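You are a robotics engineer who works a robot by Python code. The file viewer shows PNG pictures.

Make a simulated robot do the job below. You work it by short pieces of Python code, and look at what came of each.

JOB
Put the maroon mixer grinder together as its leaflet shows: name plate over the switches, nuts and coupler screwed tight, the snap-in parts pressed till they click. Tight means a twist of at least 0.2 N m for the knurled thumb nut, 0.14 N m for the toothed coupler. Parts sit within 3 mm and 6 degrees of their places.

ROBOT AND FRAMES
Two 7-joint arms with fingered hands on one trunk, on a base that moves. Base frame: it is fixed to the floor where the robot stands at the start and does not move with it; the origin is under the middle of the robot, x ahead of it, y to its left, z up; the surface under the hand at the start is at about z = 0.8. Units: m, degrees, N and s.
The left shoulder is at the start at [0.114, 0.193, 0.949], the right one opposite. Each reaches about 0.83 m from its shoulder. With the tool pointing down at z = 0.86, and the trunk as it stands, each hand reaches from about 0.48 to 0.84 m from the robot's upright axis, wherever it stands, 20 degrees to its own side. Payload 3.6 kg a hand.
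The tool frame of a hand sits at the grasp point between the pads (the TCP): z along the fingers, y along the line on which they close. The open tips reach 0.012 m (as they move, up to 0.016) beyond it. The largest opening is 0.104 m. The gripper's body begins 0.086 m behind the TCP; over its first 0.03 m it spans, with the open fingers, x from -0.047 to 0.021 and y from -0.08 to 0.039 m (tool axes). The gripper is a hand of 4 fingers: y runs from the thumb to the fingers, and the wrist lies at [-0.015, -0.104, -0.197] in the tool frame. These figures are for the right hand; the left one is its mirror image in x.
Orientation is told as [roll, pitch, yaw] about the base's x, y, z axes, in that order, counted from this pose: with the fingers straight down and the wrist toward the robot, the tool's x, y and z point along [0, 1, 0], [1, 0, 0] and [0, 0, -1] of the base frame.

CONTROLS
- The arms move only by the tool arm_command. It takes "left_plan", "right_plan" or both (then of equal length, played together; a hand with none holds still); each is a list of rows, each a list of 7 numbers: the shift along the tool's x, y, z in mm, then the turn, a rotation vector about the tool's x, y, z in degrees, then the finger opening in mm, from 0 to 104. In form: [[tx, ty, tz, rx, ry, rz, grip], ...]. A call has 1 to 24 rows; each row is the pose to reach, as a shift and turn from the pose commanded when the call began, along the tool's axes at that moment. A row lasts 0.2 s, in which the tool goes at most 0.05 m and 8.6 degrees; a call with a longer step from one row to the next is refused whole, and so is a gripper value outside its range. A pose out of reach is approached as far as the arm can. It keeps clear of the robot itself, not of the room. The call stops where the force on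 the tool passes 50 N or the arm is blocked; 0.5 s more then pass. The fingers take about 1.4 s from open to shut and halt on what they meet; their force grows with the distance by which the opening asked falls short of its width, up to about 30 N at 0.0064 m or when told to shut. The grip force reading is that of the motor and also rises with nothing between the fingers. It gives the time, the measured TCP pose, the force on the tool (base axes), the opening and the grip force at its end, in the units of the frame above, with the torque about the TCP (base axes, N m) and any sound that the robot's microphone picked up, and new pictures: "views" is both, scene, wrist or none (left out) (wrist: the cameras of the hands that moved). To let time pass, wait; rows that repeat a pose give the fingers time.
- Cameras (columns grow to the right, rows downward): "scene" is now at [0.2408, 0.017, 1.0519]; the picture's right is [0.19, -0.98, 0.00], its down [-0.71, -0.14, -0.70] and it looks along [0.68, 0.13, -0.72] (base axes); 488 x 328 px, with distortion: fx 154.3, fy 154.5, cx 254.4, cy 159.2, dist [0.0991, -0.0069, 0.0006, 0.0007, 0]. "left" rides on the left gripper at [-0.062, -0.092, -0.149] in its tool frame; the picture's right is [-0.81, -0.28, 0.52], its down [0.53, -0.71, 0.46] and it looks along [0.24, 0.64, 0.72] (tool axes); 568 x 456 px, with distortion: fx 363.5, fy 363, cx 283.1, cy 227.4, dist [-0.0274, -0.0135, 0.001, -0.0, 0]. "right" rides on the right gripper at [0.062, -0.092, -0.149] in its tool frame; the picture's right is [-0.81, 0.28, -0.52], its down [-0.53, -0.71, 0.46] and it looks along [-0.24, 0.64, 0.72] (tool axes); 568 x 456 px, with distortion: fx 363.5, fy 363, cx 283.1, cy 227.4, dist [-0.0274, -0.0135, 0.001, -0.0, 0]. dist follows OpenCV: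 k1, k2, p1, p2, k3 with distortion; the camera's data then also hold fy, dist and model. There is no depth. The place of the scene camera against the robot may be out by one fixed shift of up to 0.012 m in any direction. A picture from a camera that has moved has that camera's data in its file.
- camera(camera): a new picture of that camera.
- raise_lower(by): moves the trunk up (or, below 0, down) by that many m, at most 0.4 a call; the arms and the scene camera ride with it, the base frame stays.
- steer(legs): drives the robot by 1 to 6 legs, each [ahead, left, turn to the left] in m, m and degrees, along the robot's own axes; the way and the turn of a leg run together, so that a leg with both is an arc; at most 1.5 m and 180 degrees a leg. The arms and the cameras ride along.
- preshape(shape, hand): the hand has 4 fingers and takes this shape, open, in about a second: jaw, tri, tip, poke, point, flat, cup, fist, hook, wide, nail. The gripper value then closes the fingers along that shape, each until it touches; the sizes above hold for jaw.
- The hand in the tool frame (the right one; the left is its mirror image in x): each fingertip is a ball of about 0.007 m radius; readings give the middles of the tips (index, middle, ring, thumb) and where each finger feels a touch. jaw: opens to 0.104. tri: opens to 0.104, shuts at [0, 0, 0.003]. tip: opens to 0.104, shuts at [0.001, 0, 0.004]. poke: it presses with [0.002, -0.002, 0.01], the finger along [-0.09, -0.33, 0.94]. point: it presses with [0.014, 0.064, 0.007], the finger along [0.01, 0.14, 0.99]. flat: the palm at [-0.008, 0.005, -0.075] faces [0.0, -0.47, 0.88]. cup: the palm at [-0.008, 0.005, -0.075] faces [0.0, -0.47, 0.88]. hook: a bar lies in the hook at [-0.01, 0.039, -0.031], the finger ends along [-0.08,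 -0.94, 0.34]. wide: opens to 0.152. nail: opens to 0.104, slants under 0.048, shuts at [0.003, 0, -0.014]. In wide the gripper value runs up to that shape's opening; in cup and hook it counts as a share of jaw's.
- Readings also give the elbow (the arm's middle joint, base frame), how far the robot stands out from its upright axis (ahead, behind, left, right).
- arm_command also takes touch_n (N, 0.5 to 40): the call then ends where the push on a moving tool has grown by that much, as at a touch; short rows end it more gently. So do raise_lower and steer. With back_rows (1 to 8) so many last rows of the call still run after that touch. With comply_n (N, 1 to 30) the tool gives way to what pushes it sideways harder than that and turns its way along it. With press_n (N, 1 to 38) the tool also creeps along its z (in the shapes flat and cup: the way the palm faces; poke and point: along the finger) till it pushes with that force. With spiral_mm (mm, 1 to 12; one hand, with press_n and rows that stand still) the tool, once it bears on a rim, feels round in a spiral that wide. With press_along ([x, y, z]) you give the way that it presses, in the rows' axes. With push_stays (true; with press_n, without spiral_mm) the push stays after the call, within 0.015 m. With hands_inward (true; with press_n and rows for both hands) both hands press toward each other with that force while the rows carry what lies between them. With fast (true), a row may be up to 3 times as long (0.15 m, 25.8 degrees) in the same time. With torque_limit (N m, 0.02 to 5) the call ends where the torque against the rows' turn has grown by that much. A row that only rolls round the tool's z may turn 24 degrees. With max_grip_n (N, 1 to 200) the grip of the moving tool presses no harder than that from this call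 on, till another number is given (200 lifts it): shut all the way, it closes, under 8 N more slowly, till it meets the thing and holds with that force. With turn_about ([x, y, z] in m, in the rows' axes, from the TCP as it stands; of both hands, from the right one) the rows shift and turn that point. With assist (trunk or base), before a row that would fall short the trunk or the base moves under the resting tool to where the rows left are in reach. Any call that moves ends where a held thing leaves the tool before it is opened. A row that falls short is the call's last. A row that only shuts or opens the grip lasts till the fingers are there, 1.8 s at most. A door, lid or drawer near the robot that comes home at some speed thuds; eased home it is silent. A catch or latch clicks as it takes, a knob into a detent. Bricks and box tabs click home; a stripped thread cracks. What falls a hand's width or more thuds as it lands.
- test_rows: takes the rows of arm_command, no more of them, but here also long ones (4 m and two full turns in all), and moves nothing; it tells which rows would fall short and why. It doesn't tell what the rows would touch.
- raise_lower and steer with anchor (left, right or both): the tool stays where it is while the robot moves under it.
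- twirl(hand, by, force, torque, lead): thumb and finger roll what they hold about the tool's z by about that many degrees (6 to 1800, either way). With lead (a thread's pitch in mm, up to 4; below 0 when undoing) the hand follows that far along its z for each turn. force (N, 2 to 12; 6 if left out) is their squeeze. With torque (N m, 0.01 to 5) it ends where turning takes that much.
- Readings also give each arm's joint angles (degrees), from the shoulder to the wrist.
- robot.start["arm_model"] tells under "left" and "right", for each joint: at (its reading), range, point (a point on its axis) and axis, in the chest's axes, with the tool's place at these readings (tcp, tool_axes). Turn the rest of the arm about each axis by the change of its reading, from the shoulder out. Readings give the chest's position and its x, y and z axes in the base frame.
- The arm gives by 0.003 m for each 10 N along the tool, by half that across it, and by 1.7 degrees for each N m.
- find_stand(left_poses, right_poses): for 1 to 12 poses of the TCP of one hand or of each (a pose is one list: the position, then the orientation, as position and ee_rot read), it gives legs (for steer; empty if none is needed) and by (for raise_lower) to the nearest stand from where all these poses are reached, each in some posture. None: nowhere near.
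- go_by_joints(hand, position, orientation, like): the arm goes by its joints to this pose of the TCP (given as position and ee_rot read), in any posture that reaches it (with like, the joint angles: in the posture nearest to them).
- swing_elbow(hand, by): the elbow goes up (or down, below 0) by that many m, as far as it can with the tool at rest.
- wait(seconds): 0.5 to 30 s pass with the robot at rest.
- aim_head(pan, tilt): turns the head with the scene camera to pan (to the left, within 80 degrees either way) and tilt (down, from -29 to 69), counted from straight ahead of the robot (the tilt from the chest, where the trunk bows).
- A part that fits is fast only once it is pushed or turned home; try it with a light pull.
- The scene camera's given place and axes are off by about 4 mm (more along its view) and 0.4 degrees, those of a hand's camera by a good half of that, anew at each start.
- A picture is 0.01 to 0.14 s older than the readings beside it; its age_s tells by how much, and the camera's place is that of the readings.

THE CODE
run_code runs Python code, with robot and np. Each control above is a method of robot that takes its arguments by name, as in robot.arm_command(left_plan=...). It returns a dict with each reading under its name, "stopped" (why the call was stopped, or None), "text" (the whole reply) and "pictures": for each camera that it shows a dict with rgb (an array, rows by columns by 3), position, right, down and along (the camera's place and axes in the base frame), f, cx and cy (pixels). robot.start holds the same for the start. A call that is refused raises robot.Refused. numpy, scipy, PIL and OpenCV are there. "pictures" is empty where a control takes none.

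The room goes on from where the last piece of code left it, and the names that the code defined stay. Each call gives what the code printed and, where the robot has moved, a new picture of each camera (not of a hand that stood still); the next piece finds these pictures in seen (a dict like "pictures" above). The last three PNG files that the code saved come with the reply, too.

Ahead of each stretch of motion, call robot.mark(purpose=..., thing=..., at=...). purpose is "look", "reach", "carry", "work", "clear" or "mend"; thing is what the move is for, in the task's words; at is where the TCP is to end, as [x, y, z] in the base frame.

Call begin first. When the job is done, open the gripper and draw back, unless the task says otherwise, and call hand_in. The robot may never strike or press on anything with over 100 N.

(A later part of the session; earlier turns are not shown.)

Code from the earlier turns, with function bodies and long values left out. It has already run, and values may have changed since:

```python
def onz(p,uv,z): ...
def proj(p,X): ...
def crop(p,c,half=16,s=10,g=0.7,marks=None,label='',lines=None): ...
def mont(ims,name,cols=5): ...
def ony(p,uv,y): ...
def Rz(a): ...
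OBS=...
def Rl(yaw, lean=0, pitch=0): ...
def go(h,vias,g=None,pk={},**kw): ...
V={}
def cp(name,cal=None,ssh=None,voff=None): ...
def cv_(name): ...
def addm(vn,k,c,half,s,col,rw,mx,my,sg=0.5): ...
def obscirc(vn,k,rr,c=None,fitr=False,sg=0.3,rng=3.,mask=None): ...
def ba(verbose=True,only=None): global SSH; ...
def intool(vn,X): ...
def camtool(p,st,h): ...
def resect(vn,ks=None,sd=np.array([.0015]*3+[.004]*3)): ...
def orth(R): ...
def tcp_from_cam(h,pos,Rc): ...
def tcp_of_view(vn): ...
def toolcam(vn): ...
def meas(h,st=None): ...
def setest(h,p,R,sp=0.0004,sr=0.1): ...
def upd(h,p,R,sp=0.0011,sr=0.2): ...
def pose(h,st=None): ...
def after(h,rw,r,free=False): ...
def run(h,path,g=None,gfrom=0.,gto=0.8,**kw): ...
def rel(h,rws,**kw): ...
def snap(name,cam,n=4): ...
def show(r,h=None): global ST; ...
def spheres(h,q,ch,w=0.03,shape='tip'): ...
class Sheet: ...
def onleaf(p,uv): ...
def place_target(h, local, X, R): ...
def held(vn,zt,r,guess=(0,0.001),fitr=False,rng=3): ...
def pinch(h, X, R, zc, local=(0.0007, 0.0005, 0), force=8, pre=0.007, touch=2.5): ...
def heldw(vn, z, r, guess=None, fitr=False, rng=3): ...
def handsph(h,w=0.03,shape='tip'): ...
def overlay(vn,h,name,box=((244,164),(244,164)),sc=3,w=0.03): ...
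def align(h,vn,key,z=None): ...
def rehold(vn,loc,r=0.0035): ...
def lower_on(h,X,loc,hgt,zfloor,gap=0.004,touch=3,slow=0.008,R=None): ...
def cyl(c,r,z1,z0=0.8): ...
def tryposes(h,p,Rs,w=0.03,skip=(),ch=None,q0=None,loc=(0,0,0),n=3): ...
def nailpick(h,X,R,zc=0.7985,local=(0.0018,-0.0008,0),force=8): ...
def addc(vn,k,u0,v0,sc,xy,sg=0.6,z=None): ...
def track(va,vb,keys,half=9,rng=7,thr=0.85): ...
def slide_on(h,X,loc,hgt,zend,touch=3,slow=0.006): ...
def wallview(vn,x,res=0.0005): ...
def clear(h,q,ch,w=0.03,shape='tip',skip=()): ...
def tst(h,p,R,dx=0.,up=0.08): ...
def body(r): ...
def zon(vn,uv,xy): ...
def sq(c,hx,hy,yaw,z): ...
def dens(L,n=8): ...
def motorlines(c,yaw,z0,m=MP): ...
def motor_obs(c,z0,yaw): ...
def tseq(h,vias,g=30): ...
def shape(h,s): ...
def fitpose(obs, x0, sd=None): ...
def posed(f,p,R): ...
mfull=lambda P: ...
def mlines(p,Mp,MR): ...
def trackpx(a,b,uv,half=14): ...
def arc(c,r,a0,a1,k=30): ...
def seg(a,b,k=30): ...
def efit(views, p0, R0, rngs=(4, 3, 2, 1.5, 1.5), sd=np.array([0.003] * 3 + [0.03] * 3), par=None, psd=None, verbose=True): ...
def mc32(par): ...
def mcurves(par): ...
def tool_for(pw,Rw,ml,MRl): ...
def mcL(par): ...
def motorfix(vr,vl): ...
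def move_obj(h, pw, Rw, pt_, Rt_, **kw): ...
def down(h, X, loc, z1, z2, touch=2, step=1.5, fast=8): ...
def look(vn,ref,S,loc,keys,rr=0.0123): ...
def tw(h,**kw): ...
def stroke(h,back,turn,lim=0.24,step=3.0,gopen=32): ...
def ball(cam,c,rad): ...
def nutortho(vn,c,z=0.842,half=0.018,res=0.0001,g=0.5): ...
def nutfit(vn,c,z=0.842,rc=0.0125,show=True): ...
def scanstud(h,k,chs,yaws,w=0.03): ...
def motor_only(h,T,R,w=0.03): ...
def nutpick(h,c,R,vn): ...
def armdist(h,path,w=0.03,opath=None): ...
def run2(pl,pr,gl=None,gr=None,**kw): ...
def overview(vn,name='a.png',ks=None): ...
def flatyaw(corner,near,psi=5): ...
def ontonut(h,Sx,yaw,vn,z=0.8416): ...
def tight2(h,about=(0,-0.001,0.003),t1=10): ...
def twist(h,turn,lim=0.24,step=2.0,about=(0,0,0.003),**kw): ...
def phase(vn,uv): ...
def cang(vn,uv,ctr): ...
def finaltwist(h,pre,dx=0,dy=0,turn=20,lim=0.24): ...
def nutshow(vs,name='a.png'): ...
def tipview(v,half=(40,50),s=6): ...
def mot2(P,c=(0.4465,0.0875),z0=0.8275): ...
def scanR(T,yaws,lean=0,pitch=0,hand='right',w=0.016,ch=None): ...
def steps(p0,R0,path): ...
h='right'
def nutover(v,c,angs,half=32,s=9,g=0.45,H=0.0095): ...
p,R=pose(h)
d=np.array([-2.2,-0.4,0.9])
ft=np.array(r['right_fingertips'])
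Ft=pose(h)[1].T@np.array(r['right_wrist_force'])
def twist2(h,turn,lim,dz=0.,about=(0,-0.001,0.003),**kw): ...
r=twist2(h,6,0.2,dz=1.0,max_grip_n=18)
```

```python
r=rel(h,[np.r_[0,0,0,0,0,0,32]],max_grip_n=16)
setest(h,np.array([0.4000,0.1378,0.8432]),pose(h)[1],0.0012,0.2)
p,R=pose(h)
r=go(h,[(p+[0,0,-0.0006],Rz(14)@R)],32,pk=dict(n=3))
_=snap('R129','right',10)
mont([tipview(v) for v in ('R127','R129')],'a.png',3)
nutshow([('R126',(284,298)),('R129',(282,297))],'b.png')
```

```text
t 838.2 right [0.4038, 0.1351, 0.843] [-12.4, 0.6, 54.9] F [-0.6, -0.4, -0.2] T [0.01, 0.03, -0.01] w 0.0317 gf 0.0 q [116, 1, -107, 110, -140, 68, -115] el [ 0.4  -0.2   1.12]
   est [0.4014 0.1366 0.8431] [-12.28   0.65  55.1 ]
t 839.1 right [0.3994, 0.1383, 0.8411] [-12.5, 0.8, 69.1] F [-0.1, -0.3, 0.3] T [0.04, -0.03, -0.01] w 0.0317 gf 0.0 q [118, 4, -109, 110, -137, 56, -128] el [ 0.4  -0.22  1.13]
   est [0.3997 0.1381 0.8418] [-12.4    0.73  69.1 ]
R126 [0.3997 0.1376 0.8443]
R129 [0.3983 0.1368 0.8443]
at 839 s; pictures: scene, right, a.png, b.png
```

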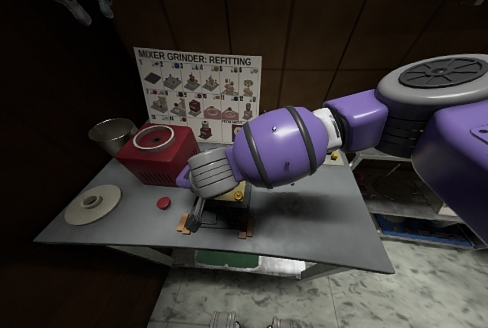

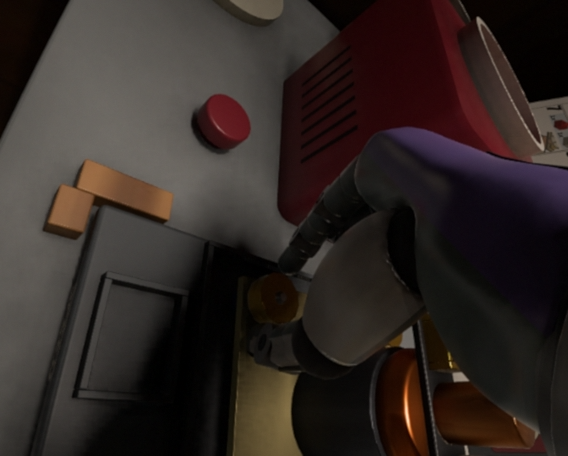

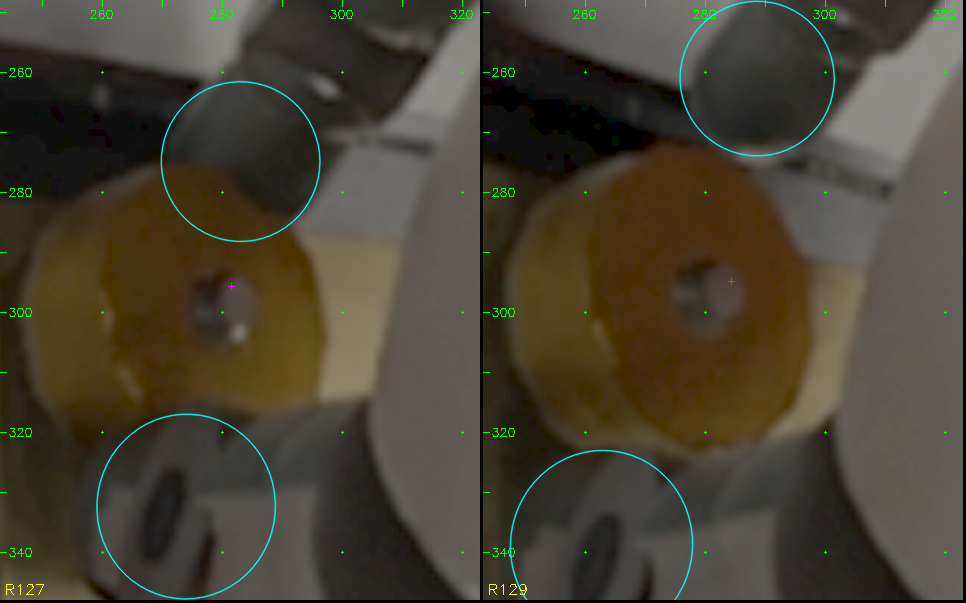

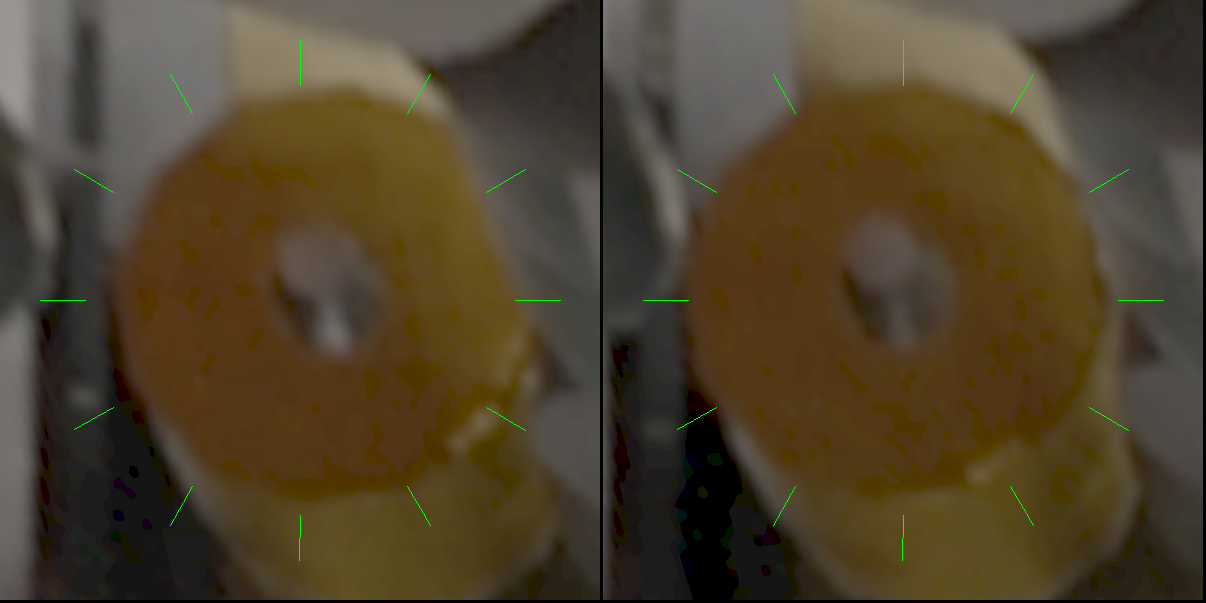

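```python
r=rel(h,[np.r_[0.5,0.3,0,0,0,0,29],np.r_[0.5,0.3,0,0,0,0,0]],max_grip_n=16)
ft=np.array(r['right_fingertips']);print(ft[[0,3]]);Ft=pose(h)[1].T@np.array(r['right_wrist_force']);print('Ftool',Ft.round(1))
if abs(Ft[0])<2.5 and abs(ft[3,0])<0.003 and r['right_grip_force']>7:
    r=twist2(h,7,0.3,about=(0,0.001,0.003),max_grip_n=29)
_=snap('R130','right',10)
mont([tipview(v) for v in ('R129','R130')],'a.png',3)
```

```text
t 840.6 right [0.4001, 0.1378, 0.8412] [-12.5, 0.8, 69.0] F [0.2, 0.0, -0.7] T [0.04, -0.02, 0.01] w 0.0157 gf 15.8 q [117, 4, -109, 110, -137, 56, -128] el [ 0.4  -0.21  1.13]
  >> right_touch: [[0.0006, 0.01, 0.0046], -, -, [-0.0003, -0.0144, 0.0013]]
   est [0.3996 0.1384 0.8416] [-12.43   0.74  69.04]
[[ 0.0009  0.0124  0.0024]
 [ 0.0003 -0.0159  0.0023]]
Ftool [-0.   0.1  0.7]
t 841.4 right [0.3994, 0.1385, 0.842] [-12.3, 0.7, 61.9] F [0.0, 1.3, -0.5] T [0.06, -0.03, 0.02] w 0.0115 gf 29.2 q [116, 2, -108, 110, -139, 62, -121] el [ 0.39 -0.21  1.12]
  >> right_touch: [[0.0006, 0.0087, 0.0034], -, -, [-0.002, -0.015, 0.0025]]
   est [0.3996 0.1384 0.8417] [-12.4    0.73  62.01]
[0.002, 0.0106, 0.0023] [-0.0034, -0.0159, 0.0032] Ftool [0.7 1.2 0.3]
at 841 s; pictures: scene, right, a.png
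```

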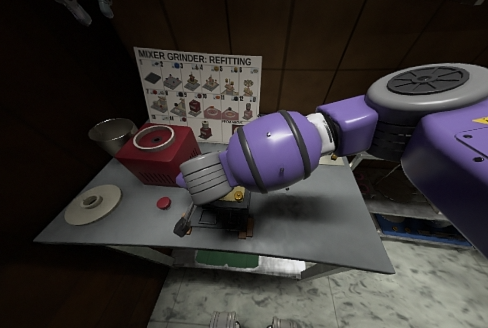

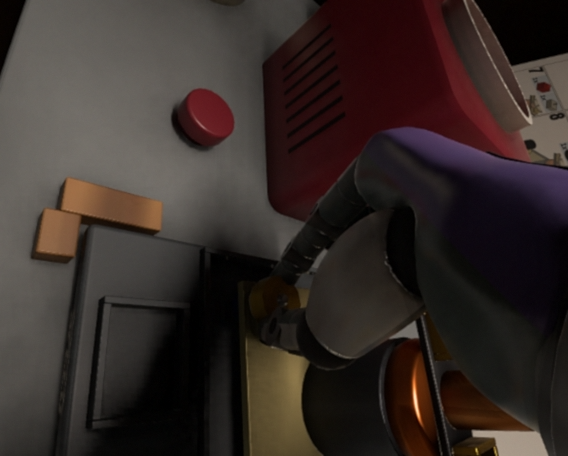

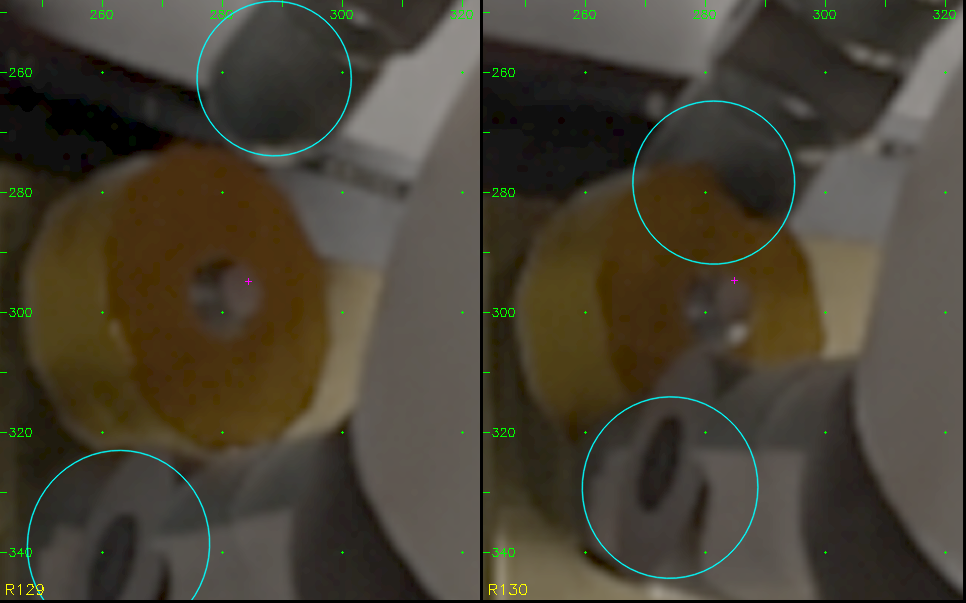

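```python
r=twist2(h,8,0.3,dz=-0.7,about=(0,-0.001,0.003),max_grip_n=27)
_=snap('R131','right',10)
mont([tipview(v) for v in ('R130','R131')],'a.png',3)
```

```text
t 842.0 right [0.3993, 0.139, 0.8419] [-12.1, 0.9, 54.4] F [-1.4, 2.7, -3.7] T [0.11, -0.04, 0.16] w 0.0108 gf 27.4 q [115, 0, -107, 110, -140, 68, -114] el [ 0.39 -0.2   1.11]
  >> right_touch: [[0.0011, 0.0089, 0.003], -, -, [-0.0035, -0.0144, 0.0018]]
   est [0.3997 0.1388 0.8422] [-12.32   0.76  54.08]
[0.0013, 0.0105, 0.0027] [-0.0054, -0.0156, 0.0022] Ftool [3.4 1.4 3. ]
at 842 s; pictures: scene, right, a.png
```

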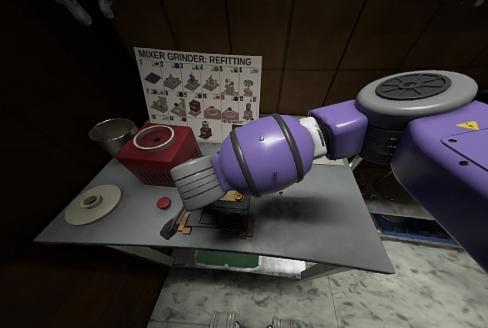

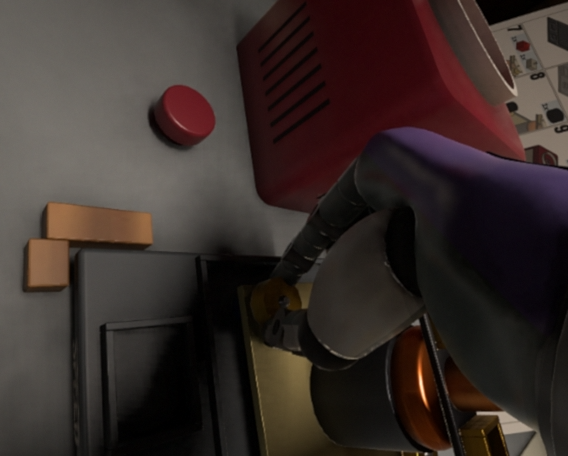

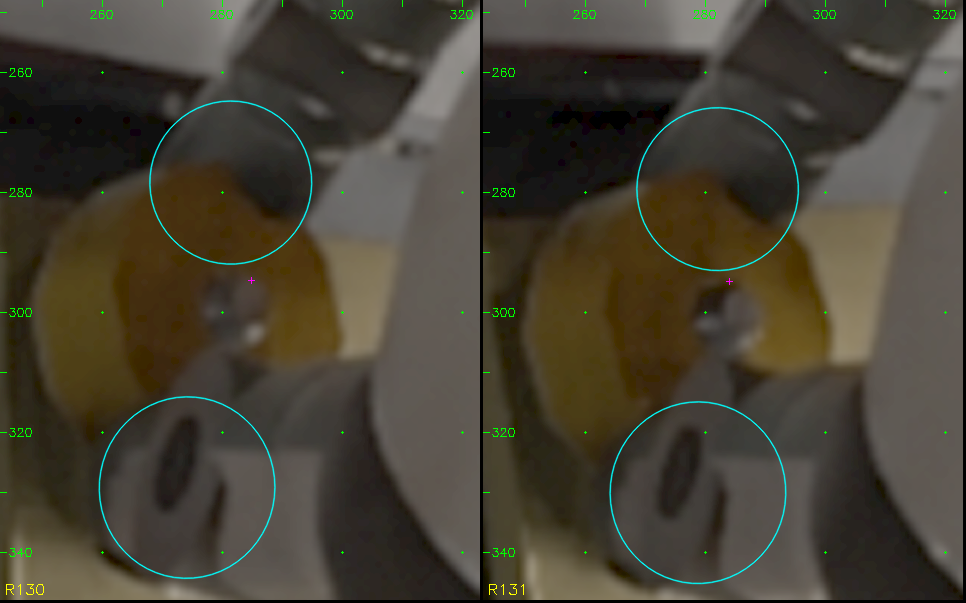

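```python
r=twist2(h,5,0.16,dz=0,about=(0,-0.001,0.003),max_grip_n=27)
_=snap('R132','right',10)
mont([tipview(v) for v in ('R131','R132')],'a.png',3)
```

```text
t 842.7 right [0.4021, 0.1376, 0.8413] [-12.3, 0.6, 49.0] F [5.5, -9.6, 0.4] T [0.07, 0.2, 0.02] w 0.0108 gf 27.4 q [114, -1, -107, 109, -140, 73, -110] el [ 0.39 -0.19  1.11]
  >> right_touch: [[0.0015, 0.0066, 0.0035], -, -, [-0.0032, -0.0146, 0.002]]
   est [0.4002 0.1388 0.842 ] [-12.3    0.74  49.12]
[0.0023, 0.0078, 0.0029] [-0.0029, -0.0166, 0.0016] Ftool [-10.3  -3.7   1.9]
   !! pose off from the expected by [ 6.9 -3.7  0.7]
at 843 s; pictures: scene, right, a.png
```

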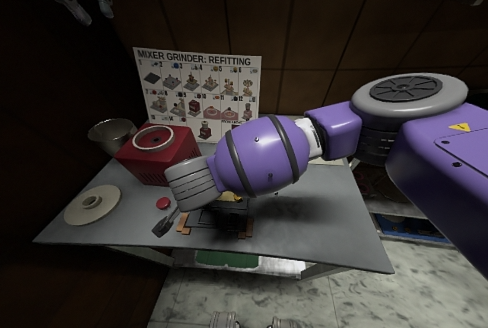

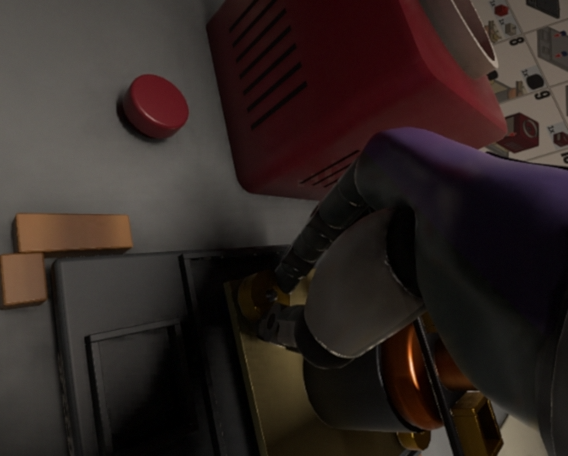

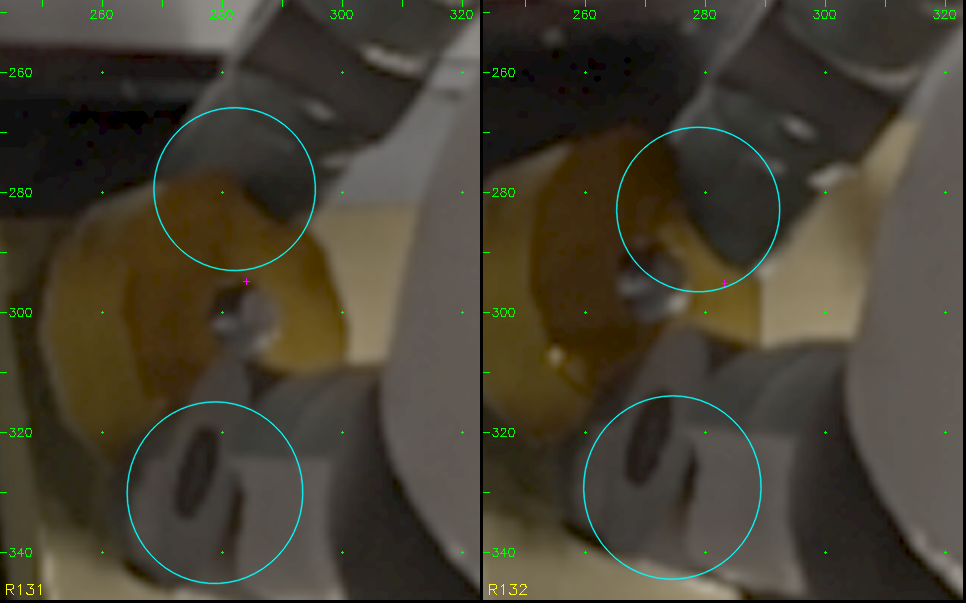

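```python
r=rel(h,[np.r_[0,0,0,0,0,0,34]],max_grip_n=16)
print(r['right_fingertips'])
_=snap('R133','right',16)
mont([tipview(v) for v in ('R132','R133')],'a.png',3)
nutshow([('R118',(287,303)),('R133',(272,294))],'b.png')
```

```text
t 845.0 right [0.4043, 0.1357, 0.8431] [-12.2, 0.5, 48.7] F [-0.4, -0.2, 0.7] T [0.0, 0.02, -0.02] w 0.0342 gf 0.1 q [115, 0, -106, 109, -140, 73, -110] el [ 0.39 -0.19  1.11]
   est [0.4057 0.1354 0.8429] [-12.3   0.7  49. ]
[[0.0, 0.0251, 0.0038], [-0.0092, -0.003, -0.047], [-0.0253, -0.0066, -0.0561], [0.0003, -0.025, 0.0035]]
R118 [0.3983 0.1367 0.8443]
R133 [0.3996 0.1373 0.8443]
at 845 s; pictures: scene, right, a.png, b.png
```

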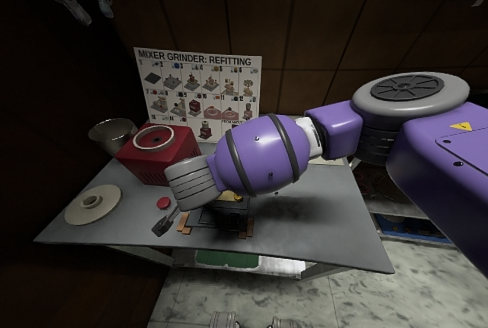

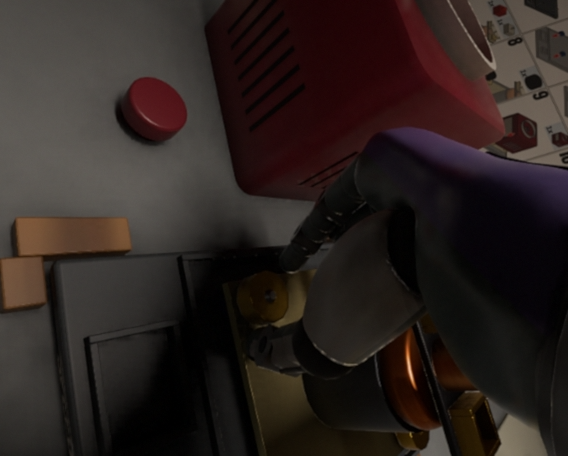

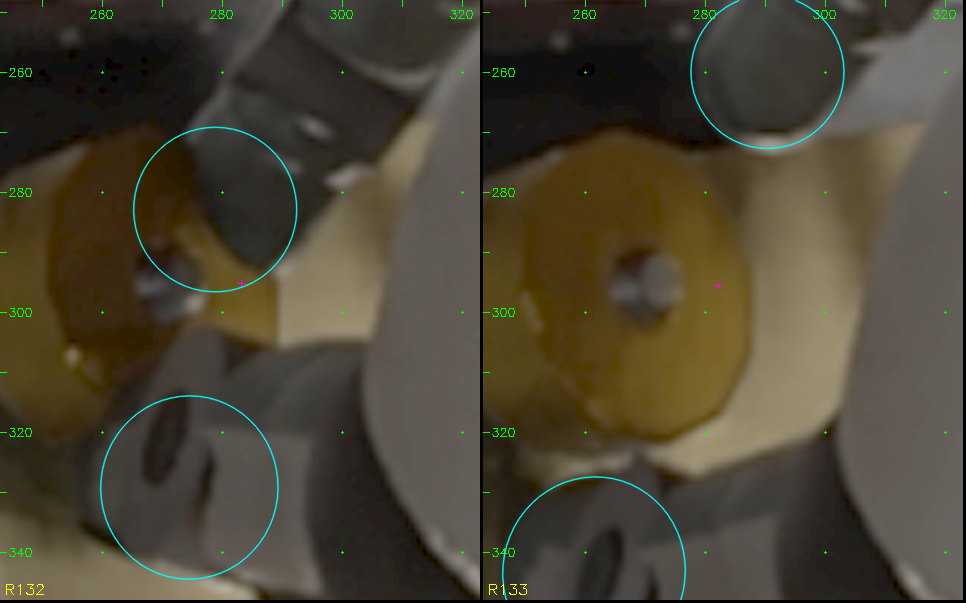

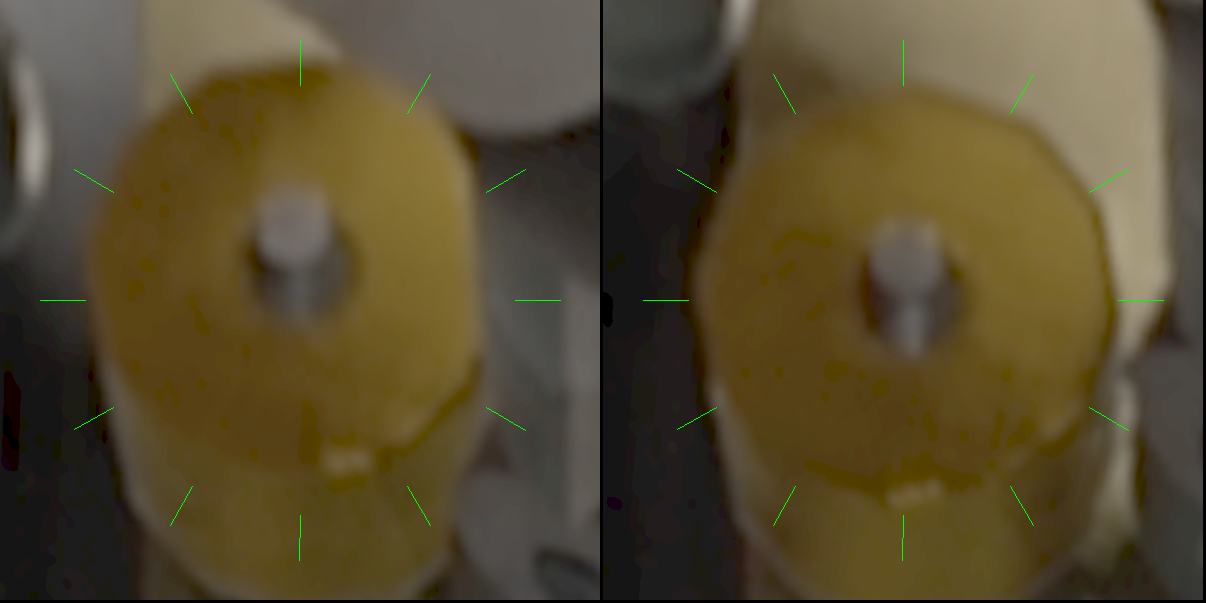

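```python
setest(h,np.array([0.3997,0.1388,0.842]),Rz(-20)@tcp_of_view('R129')[1],0.0012,0.2)
p,R=pose(h)
r=go(h,[(np.array([0.3997,0.1383,0.8445]),Rz(20)@R)],31,pk=dict(n=4))
_=snap('R134','right',10)
mont([tipview(v) for v in ('R127','R134')],'a.png',3)
```

```text
t 846.2 right [0.3989, 0.1381, 0.8456] [-12.3, 0.9, 69.2] F [0.7, -1.4, 0.1] T [0.02, -0.01, -0.01] w 0.0326 gf 0.0 q [118, 4, -109, 110, -136, 56, -128] el [ 0.4  -0.22  1.13]
   est [0.3993 0.1382 0.8451] [-12.35   0.82  69.13]
at 846 s; pictures: scene, right, a.png
```

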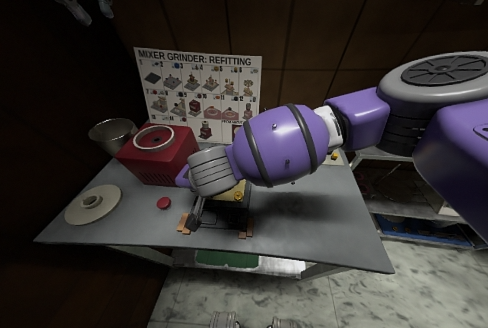

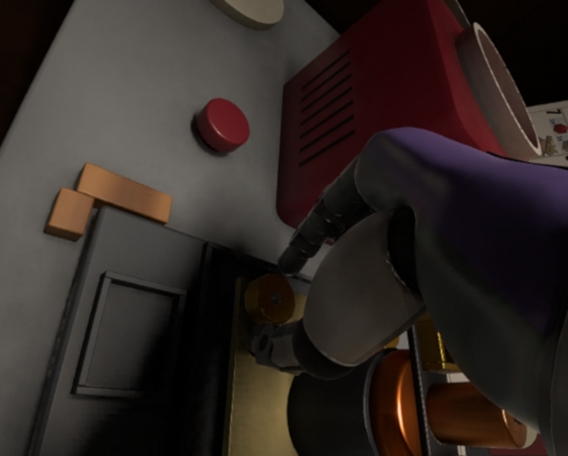

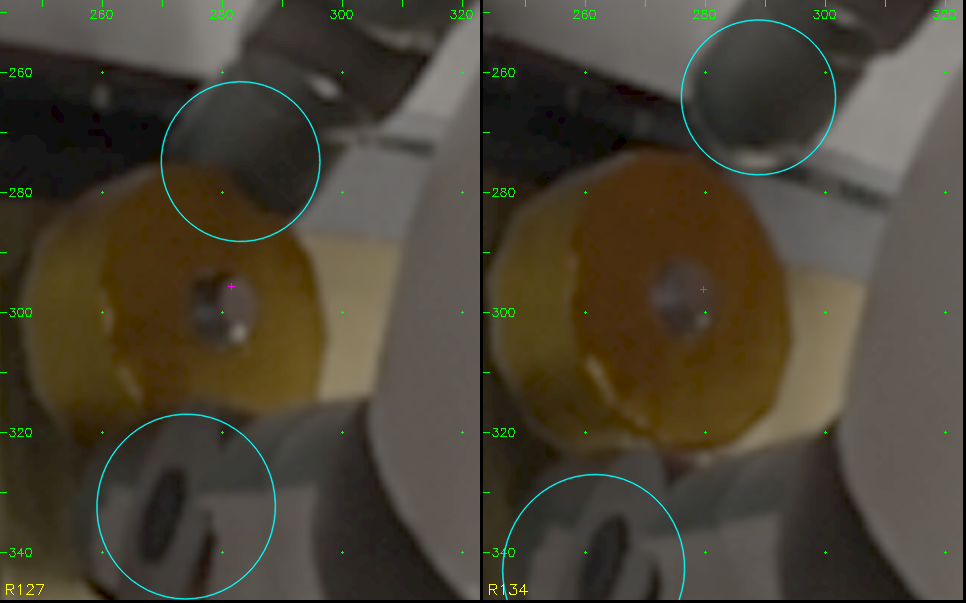

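```python
r=rel(h,[np.r_[0.6,0.5,0.8,0,0,0,29],np.r_[0.6,0.5,0.8,0,0,0,0]],max_grip_n=16)
ft=np.array(r['right_fingertips']);print(ft[[0,3]]);Ft=pose(h)[1].T@np.array(r['right_wrist_force']);print('Ftool',Ft.round(1))
if abs(Ft[0])<2.5 and abs(ft[3,0])<0.003 and r['right_grip_force']>7:
    for a_ in (8,4,3):
        r=twist2(h,a_,0.3,about=(0,0.002,0.003),max_grip_n=30)
        Ft=pose(h)[1].T@np.array(r['right_wrist_force'])
        if r['right_ft_torque'][2]>=0.23 or abs(Ft[0])>4.5 or r['stopped']: break
_=snap('R135','right',10)
mont([tipview(v) for v in ('R134','R135')],'a.png',3)
```

```text
t 847.4 right [0.3999, 0.1393, 0.8447] [-12.2, 0.8, 69.1] F [-0.3, 1.1, -0.7] T [0.0, -0.01, -0.03] w 0.0179 gf 15.7 q [118, 4, -109, 110, -136, 56, -128] el [ 0.4  -0.22  1.13]
  >> right_touch: [[0.0006, 0.0093, 0.0048], -, -, [0.0016, -0.0141, 0.0026]]
   est [0.3998 0.1392 0.8445] [-12.27   0.83  69.16]
[[ 0.0008  0.0139  0.0044]
 [ 0.0004 -0.019   0.0025]]
Ftool [0.8 0.9 0.5]
t 848.7 right [0.3979, 0.1382, 0.8436] [-12.1, 0.7, 61.5] F [-0.9, 1.2, 0.1] T [0.07, -0.03, 0.15] w 0.0144 gf 29.7 q [116, 2, -108, 111, -138, 62, -121] el [ 0.39 -0.21  1.12]
  >> right_touch: [[0.0012, 0.0106, 0.0045], -, -, [-0.0009, -0.014, 0.003]]
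   est [0.3993 0.139  0.8443] [-12.23   0.8   61.24]
[0.0008, 0.0139, 0.0044] [-0.0036, -0.0183, 0.0027] Ftool [ 1.3  0.6 -0.4]
t 849.2 right [0.3979, 0.1383, 0.8437] [-12.1, 0.7, 57.9] F [-1.7, 3.8, 0.1] T [0.09, 0.01, 0.2] w 0.0143 gf 29.9 q [116, 2, -107, 111, -139, 65, -117] el [ 0.39 -0.2   1.12]
  >> right_touch: [[-0.0011, 0.0101, 0.0036], -, -, [-0.002, -0.0137, 0.0015]]
   est [0.399  0.1389 0.8442] [-12.2    0.78  57.38]
[0.0017, 0.013, 0.0038] [-0.0036, -0.0186, 0.0025] Ftool [ 3.4  2.3 -0.9]
t 849.9 right [0.404, 0.1346, 0.843] [-12.5, 0.5, 54.2] F [5.6, -5.8, 1.2] T [-0.04, 0.0, 0.07] w 0.0135 gf 30.3 q [115, 1, -107, 110, -140, 68, -115] el [ 0.39 -0.2   1.12]
  >> right_touch: [[0.0024, 0.0089, 0.0021], -, -, [0.0033, -0.0128, 0.0023]]
   !! pose off from the expected by [ 5.  -4.3 -1.2]
   est [0.4039 0.1347 0.843 ] [-12.26   0.72  54.35]
[0.0011, 0.0125, 0.0033] [0.0014, -0.0169, 0.0026] Ftool [-8.  -1.5  0.5]
at 850 s; pictures: scene, right, a.png
```

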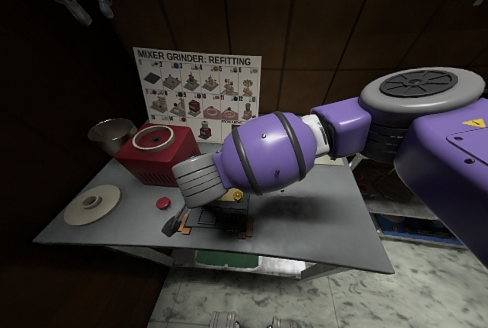

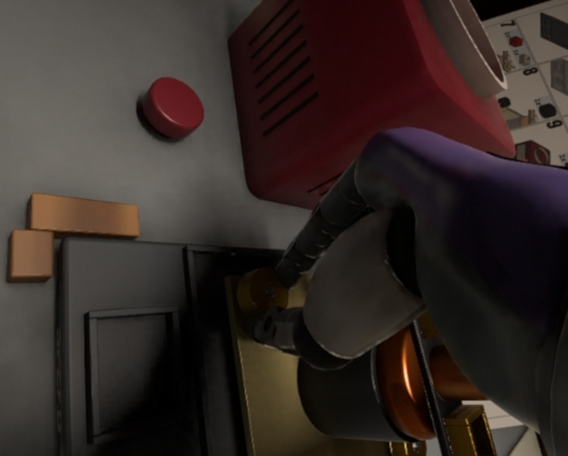

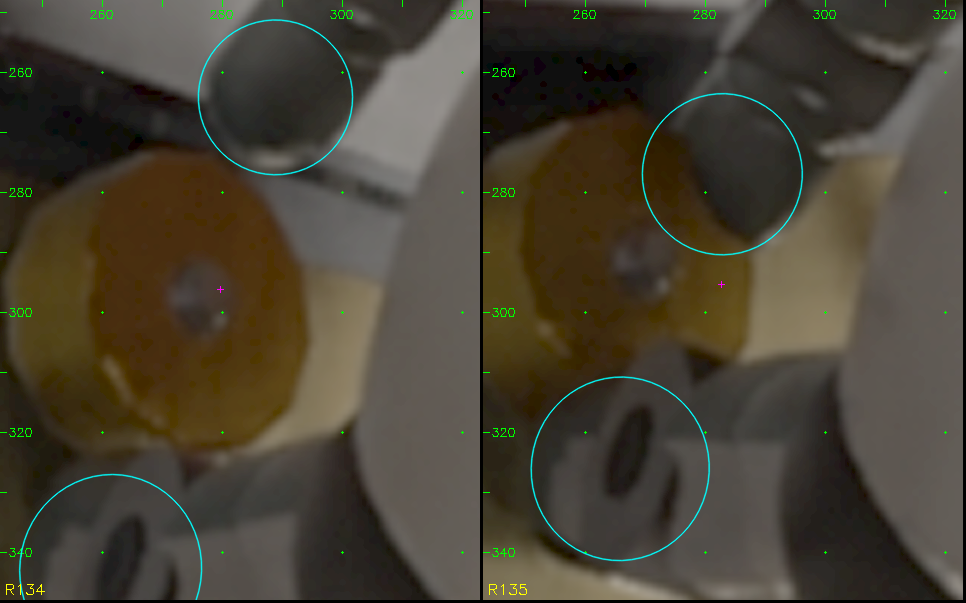

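```python
r=rel(h,[np.r_[0,0,0,0,0,0,35]],max_grip_n=16)
print(r['right_fingertips'])
_=snap('R136','right',16)
nutshow([('R133',(272,294)),('R136',(272,292))],'b.png')
for v,uv in (('R133',(270,296)),('R136',(270,293))): nutfit(v,onz(cp(v),np.array(uv),0.842))
```

```text
t 851.9 right [0.4089, 0.14, 0.8515] [-12.7, 0.1, 54.1] F [10.7, 12.9, 12.7] T [-0.05, 0.04, 0.02] w 0.0333 gf 0.0 q [116, 1, -106, 110, -139, 68, -115] el [ 0.4  -0.2   1.12]
  >> right_touch: [-, -, -, [0.0012, -0.0164, 0.0084]]
   !! pose off from the expected by [4.3 6.  8.4]
   est [0.4088 0.1399 0.8514] [-12.35   0.61  54.28]
[[0.0005, 0.0249, 0.0045], [-0.0094, -0.0041, -0.0471], [-0.0248, -0.0073, -0.0551], [-0.0011, -0.0135, -0.0002]]
R133 [0.3996 0.1373 0.8443]
R136 [0.4102 0.1433 0.8443]
R133 angle 27 [-0.08  0.42  0.42] [np.float64(1.448), np.float64(1.435), np.float64(1.407), np.float64(1.394), np.float64(1.412), np.float64(1.441), np.float64(1.467), np.float64(1.491), np.float64(1.505), np.float64(1.509)]
R136 angle 6 [-0.55 -0.46  1.41] [np.float64(0.696), np.float64(0.699), np.float64(0.74), np.float64(0.713), np.float64(0.719), np.float64(0.689), np.float64(0.688), np.float64(0.668), np.float64(0.74), np.float64(0.672)]
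at 852 s; pictures: scene, right, b.png
```

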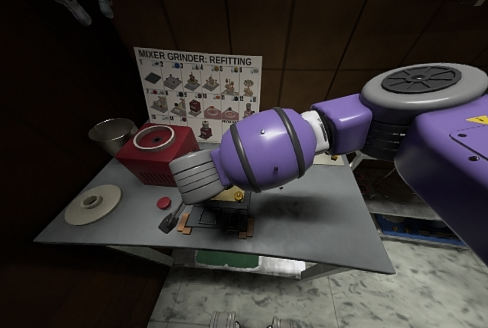

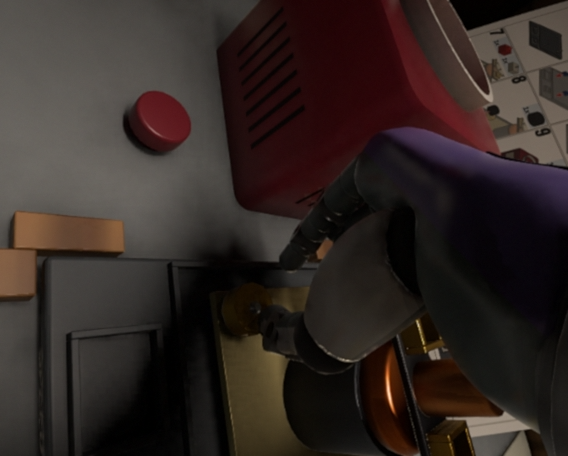

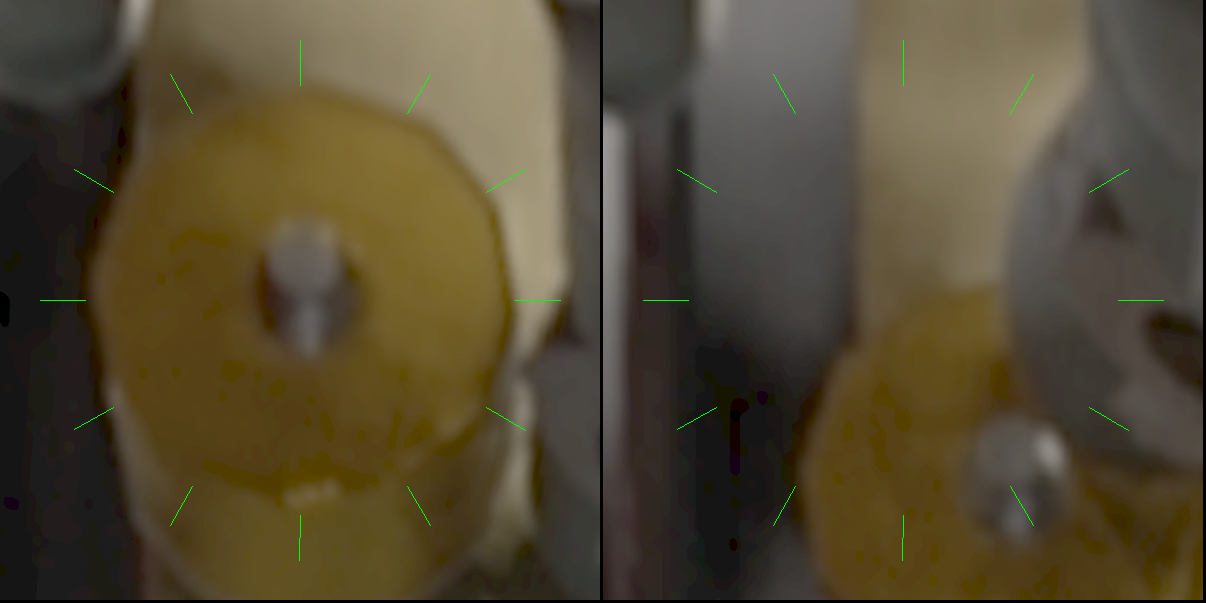

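```python
robot.mark(purpose='clear',thing='knurled thumb nut',at=[0.398,0.143,0.872])
setest(h,np.array([0.399,0.139,0.844]),pose(h)[1],0.0012,0.2)
R=pose(h)[1]
rws=[np.r_[R.T@np.array(d),0,0,0,35] for d in ([6,3,9],[6,5,18],[1,5,26],[-1,4,28])]
r=rel(h,rws)
setest(h,*meas(h),0.0008,0.15)
_=snap('R137','right',24)
q=cp('R137');uv=proj(q,np.array([[0.3993,0.137,0.8443]]))[0];print(uv)
nutshow([('R133',(272,294)),('R137',uv)],'b.png')
nutfit('R137',np.array([0.3993,0.137,0.842]))
```

```text
t 853.2 right [0.3992, 0.1425, 0.8701] [-12.5, 0.7, 54.1] F [-0.5, 0.5, 0.3] T [0.02, 0.03, 0.01] w 0.0346 gf 0.1 q [118, 0, -104, 111, -136, 70, -115] el [ 0.39 -0.19  1.13]
   est [0.3987 0.1427 0.871 ] [-12.45   0.61  54.17]
[249.4435 314.8096]
R133 [0.3996 0.1373 0.8443]
R137 [0.3993 0.137  0.8443]
R137 angle 27 [-0.41 -0.41  0.25] [np.float64(1.229), np.float64(1.198), np.float64(1.198), np.float64(1.19), np.float64(1.194), np.float64(1.192), np.float64(1.22), np.float64(1.227), np.float64(1.233), np.float64(1.236)]
at 853 s; pictures: scene, right, b.png
```

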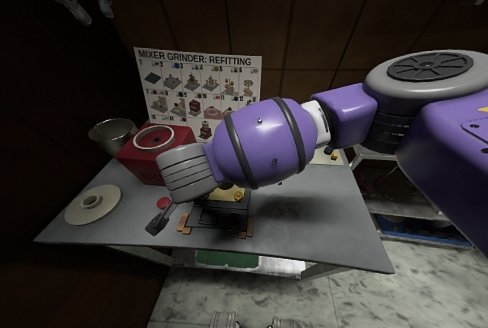

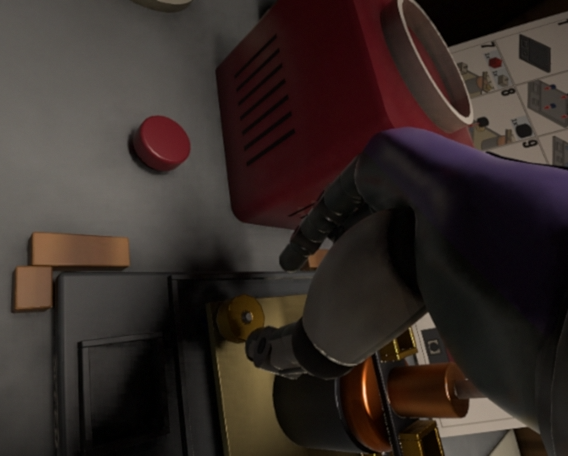

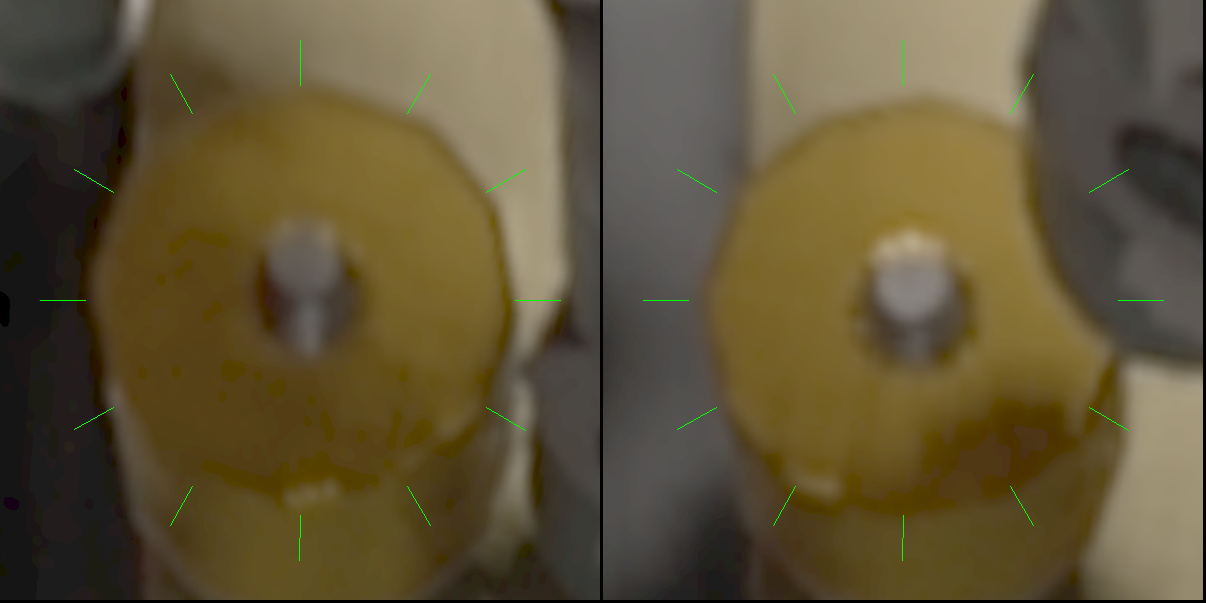

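```python
OBS['nNL']=cyl((0.398,0.137),0.0125,0.8443,0.828)
B={'b1':(0.594,-0.167),'b2':(0.596,-0.281)}
for k,c in B.items():
    c3=np.array([[c[0],c[1],0.818]]);o=[]
    for v in V:
        q=cp(v)
        if V[v]['cam']=='scene': continue
        d=c3[0]-q['position']
        if d@q['along']<0.05: continue
        u=proj(q,c3)[0]
        if 15<u[0]<553 and 15<u[1]<441: o.append((round(np.linalg.norm(d),3),v,u.round(0).tolist()))
    print(k,sorted(o)[:22])
```

```text
b1 [(np.float64(0.172), 'R4', [284.0, 411.0]), (np.float64(0.173), 'R5', [284.0, 409.0]), (np.float64(0.205), 'L15', [211.0, 382.0]), (np.float64(0.214), 'R3', [239.0, 421.0]), (np.float64(0.231), 'R15', [363.0, 440.0]), (np.float64(0.238), 'R69', [392.0, 297.0]), (np.float64(0.251), 'L14', [271.0, 398.0]), (np.float64(0.253), 'R31', [45.0, 205.0]), (np.float64(0.259), 'R68', [361.0, 311.0]), (np.float64(0.284), 'R30', [43.0, 232.0]), (np.float64(0.313), 'R34', [519.0, 181.0]), (np.float64(0.317), 'R36', [512.0, 188.0]), (np.float64(0.323), 'R35', [508.0, 196.0]), (np.float64(0.323), 'R37', [508.0, 197.0]), (np.float64(0.329), 'R33', [462.0, 215.0]), (np.float64(0.359), 'R8', [515.0, 398.0]), (np.float64(0.36), 'R48', [455.0, 239.0]), (np.float64(0.366), 'R7', [496.0, 401.0]), (np.float64(0.385), 'R6', [466.0, 409.0]), (np.float64(0.411), 'R111', [330.0, 65.0]), (np.float64(0.412), 'R110', [330.0, 65.0]), (np.float64(0.414), 'R109', [325.0, 70.0])]
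b2 [(np.float64(0.191), 'R21', [403.0, 403.0]), (np.float64(0.196), 'L15', [343.0, 207.0]), (np.float64(0.211), 'R20', [364.0, 406.0]), (np.float64(0.242), 'L14', [379.0, 254.0]), (np.float64(0.32), 'R31', [138.0, 103.0]), (np.float64(0.334), 'R69', [458.0, 239.0]), (np.float64(0.344), 'R30', [129.0, 132.0]), (np.float64(0.35), 'R68', [430.0, 254.0]), (np.float64(0.353), 'R24', [473.0, 424.0]), (np.float64(0.452), 'R48', [525.0, 271.0]), (np.float64(0.504), 'R110', [389.0, 71.0]), (np.float64(0.504), 'R111', [389.0, 71.0]), (np.float64(0.506), 'R109', [384.0, 75.0]), (np.float64(0.51), 'R108', [377.0, 84.0]), (np.float64(0.519), 'R107', [371.0, 93.0]), (np.float64(0.521), 'R0', [284.0, 311.0]), (np.float64(0.521), 'R1', [284.0, 311.0]), (np.float64(0.554), 'R32', [444.0, 302.0]), (np.float64(0.563), 'R76', [530.0, 226.0]), (np.float64(0.563), 'R77', [530.0, 226.0]), (np.float64(0.563), 'R78', [530.0, 226.0]), (np.float64(0.564), 'R79', [490.0, 168.0])]
at 853 s; pictures: none, as the robot has not moved
```

```python
ims=[]
for k,vs in (('b1',('R4','R3','L15','R69','L14','R31')),('b2',('R21','L15','R20','L14','R31','R69'))):
    c3=np.array([[B[k][0],B[k][1],0.818]])
    for v in vs:
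        ims.append(crop(cv_(v),proj(cv_(v),c3)[0],33,6,g=0.55,label=k+v))
mont(ims,'a.png',3)
```

```text
at 853 s; pictures: a.png
```

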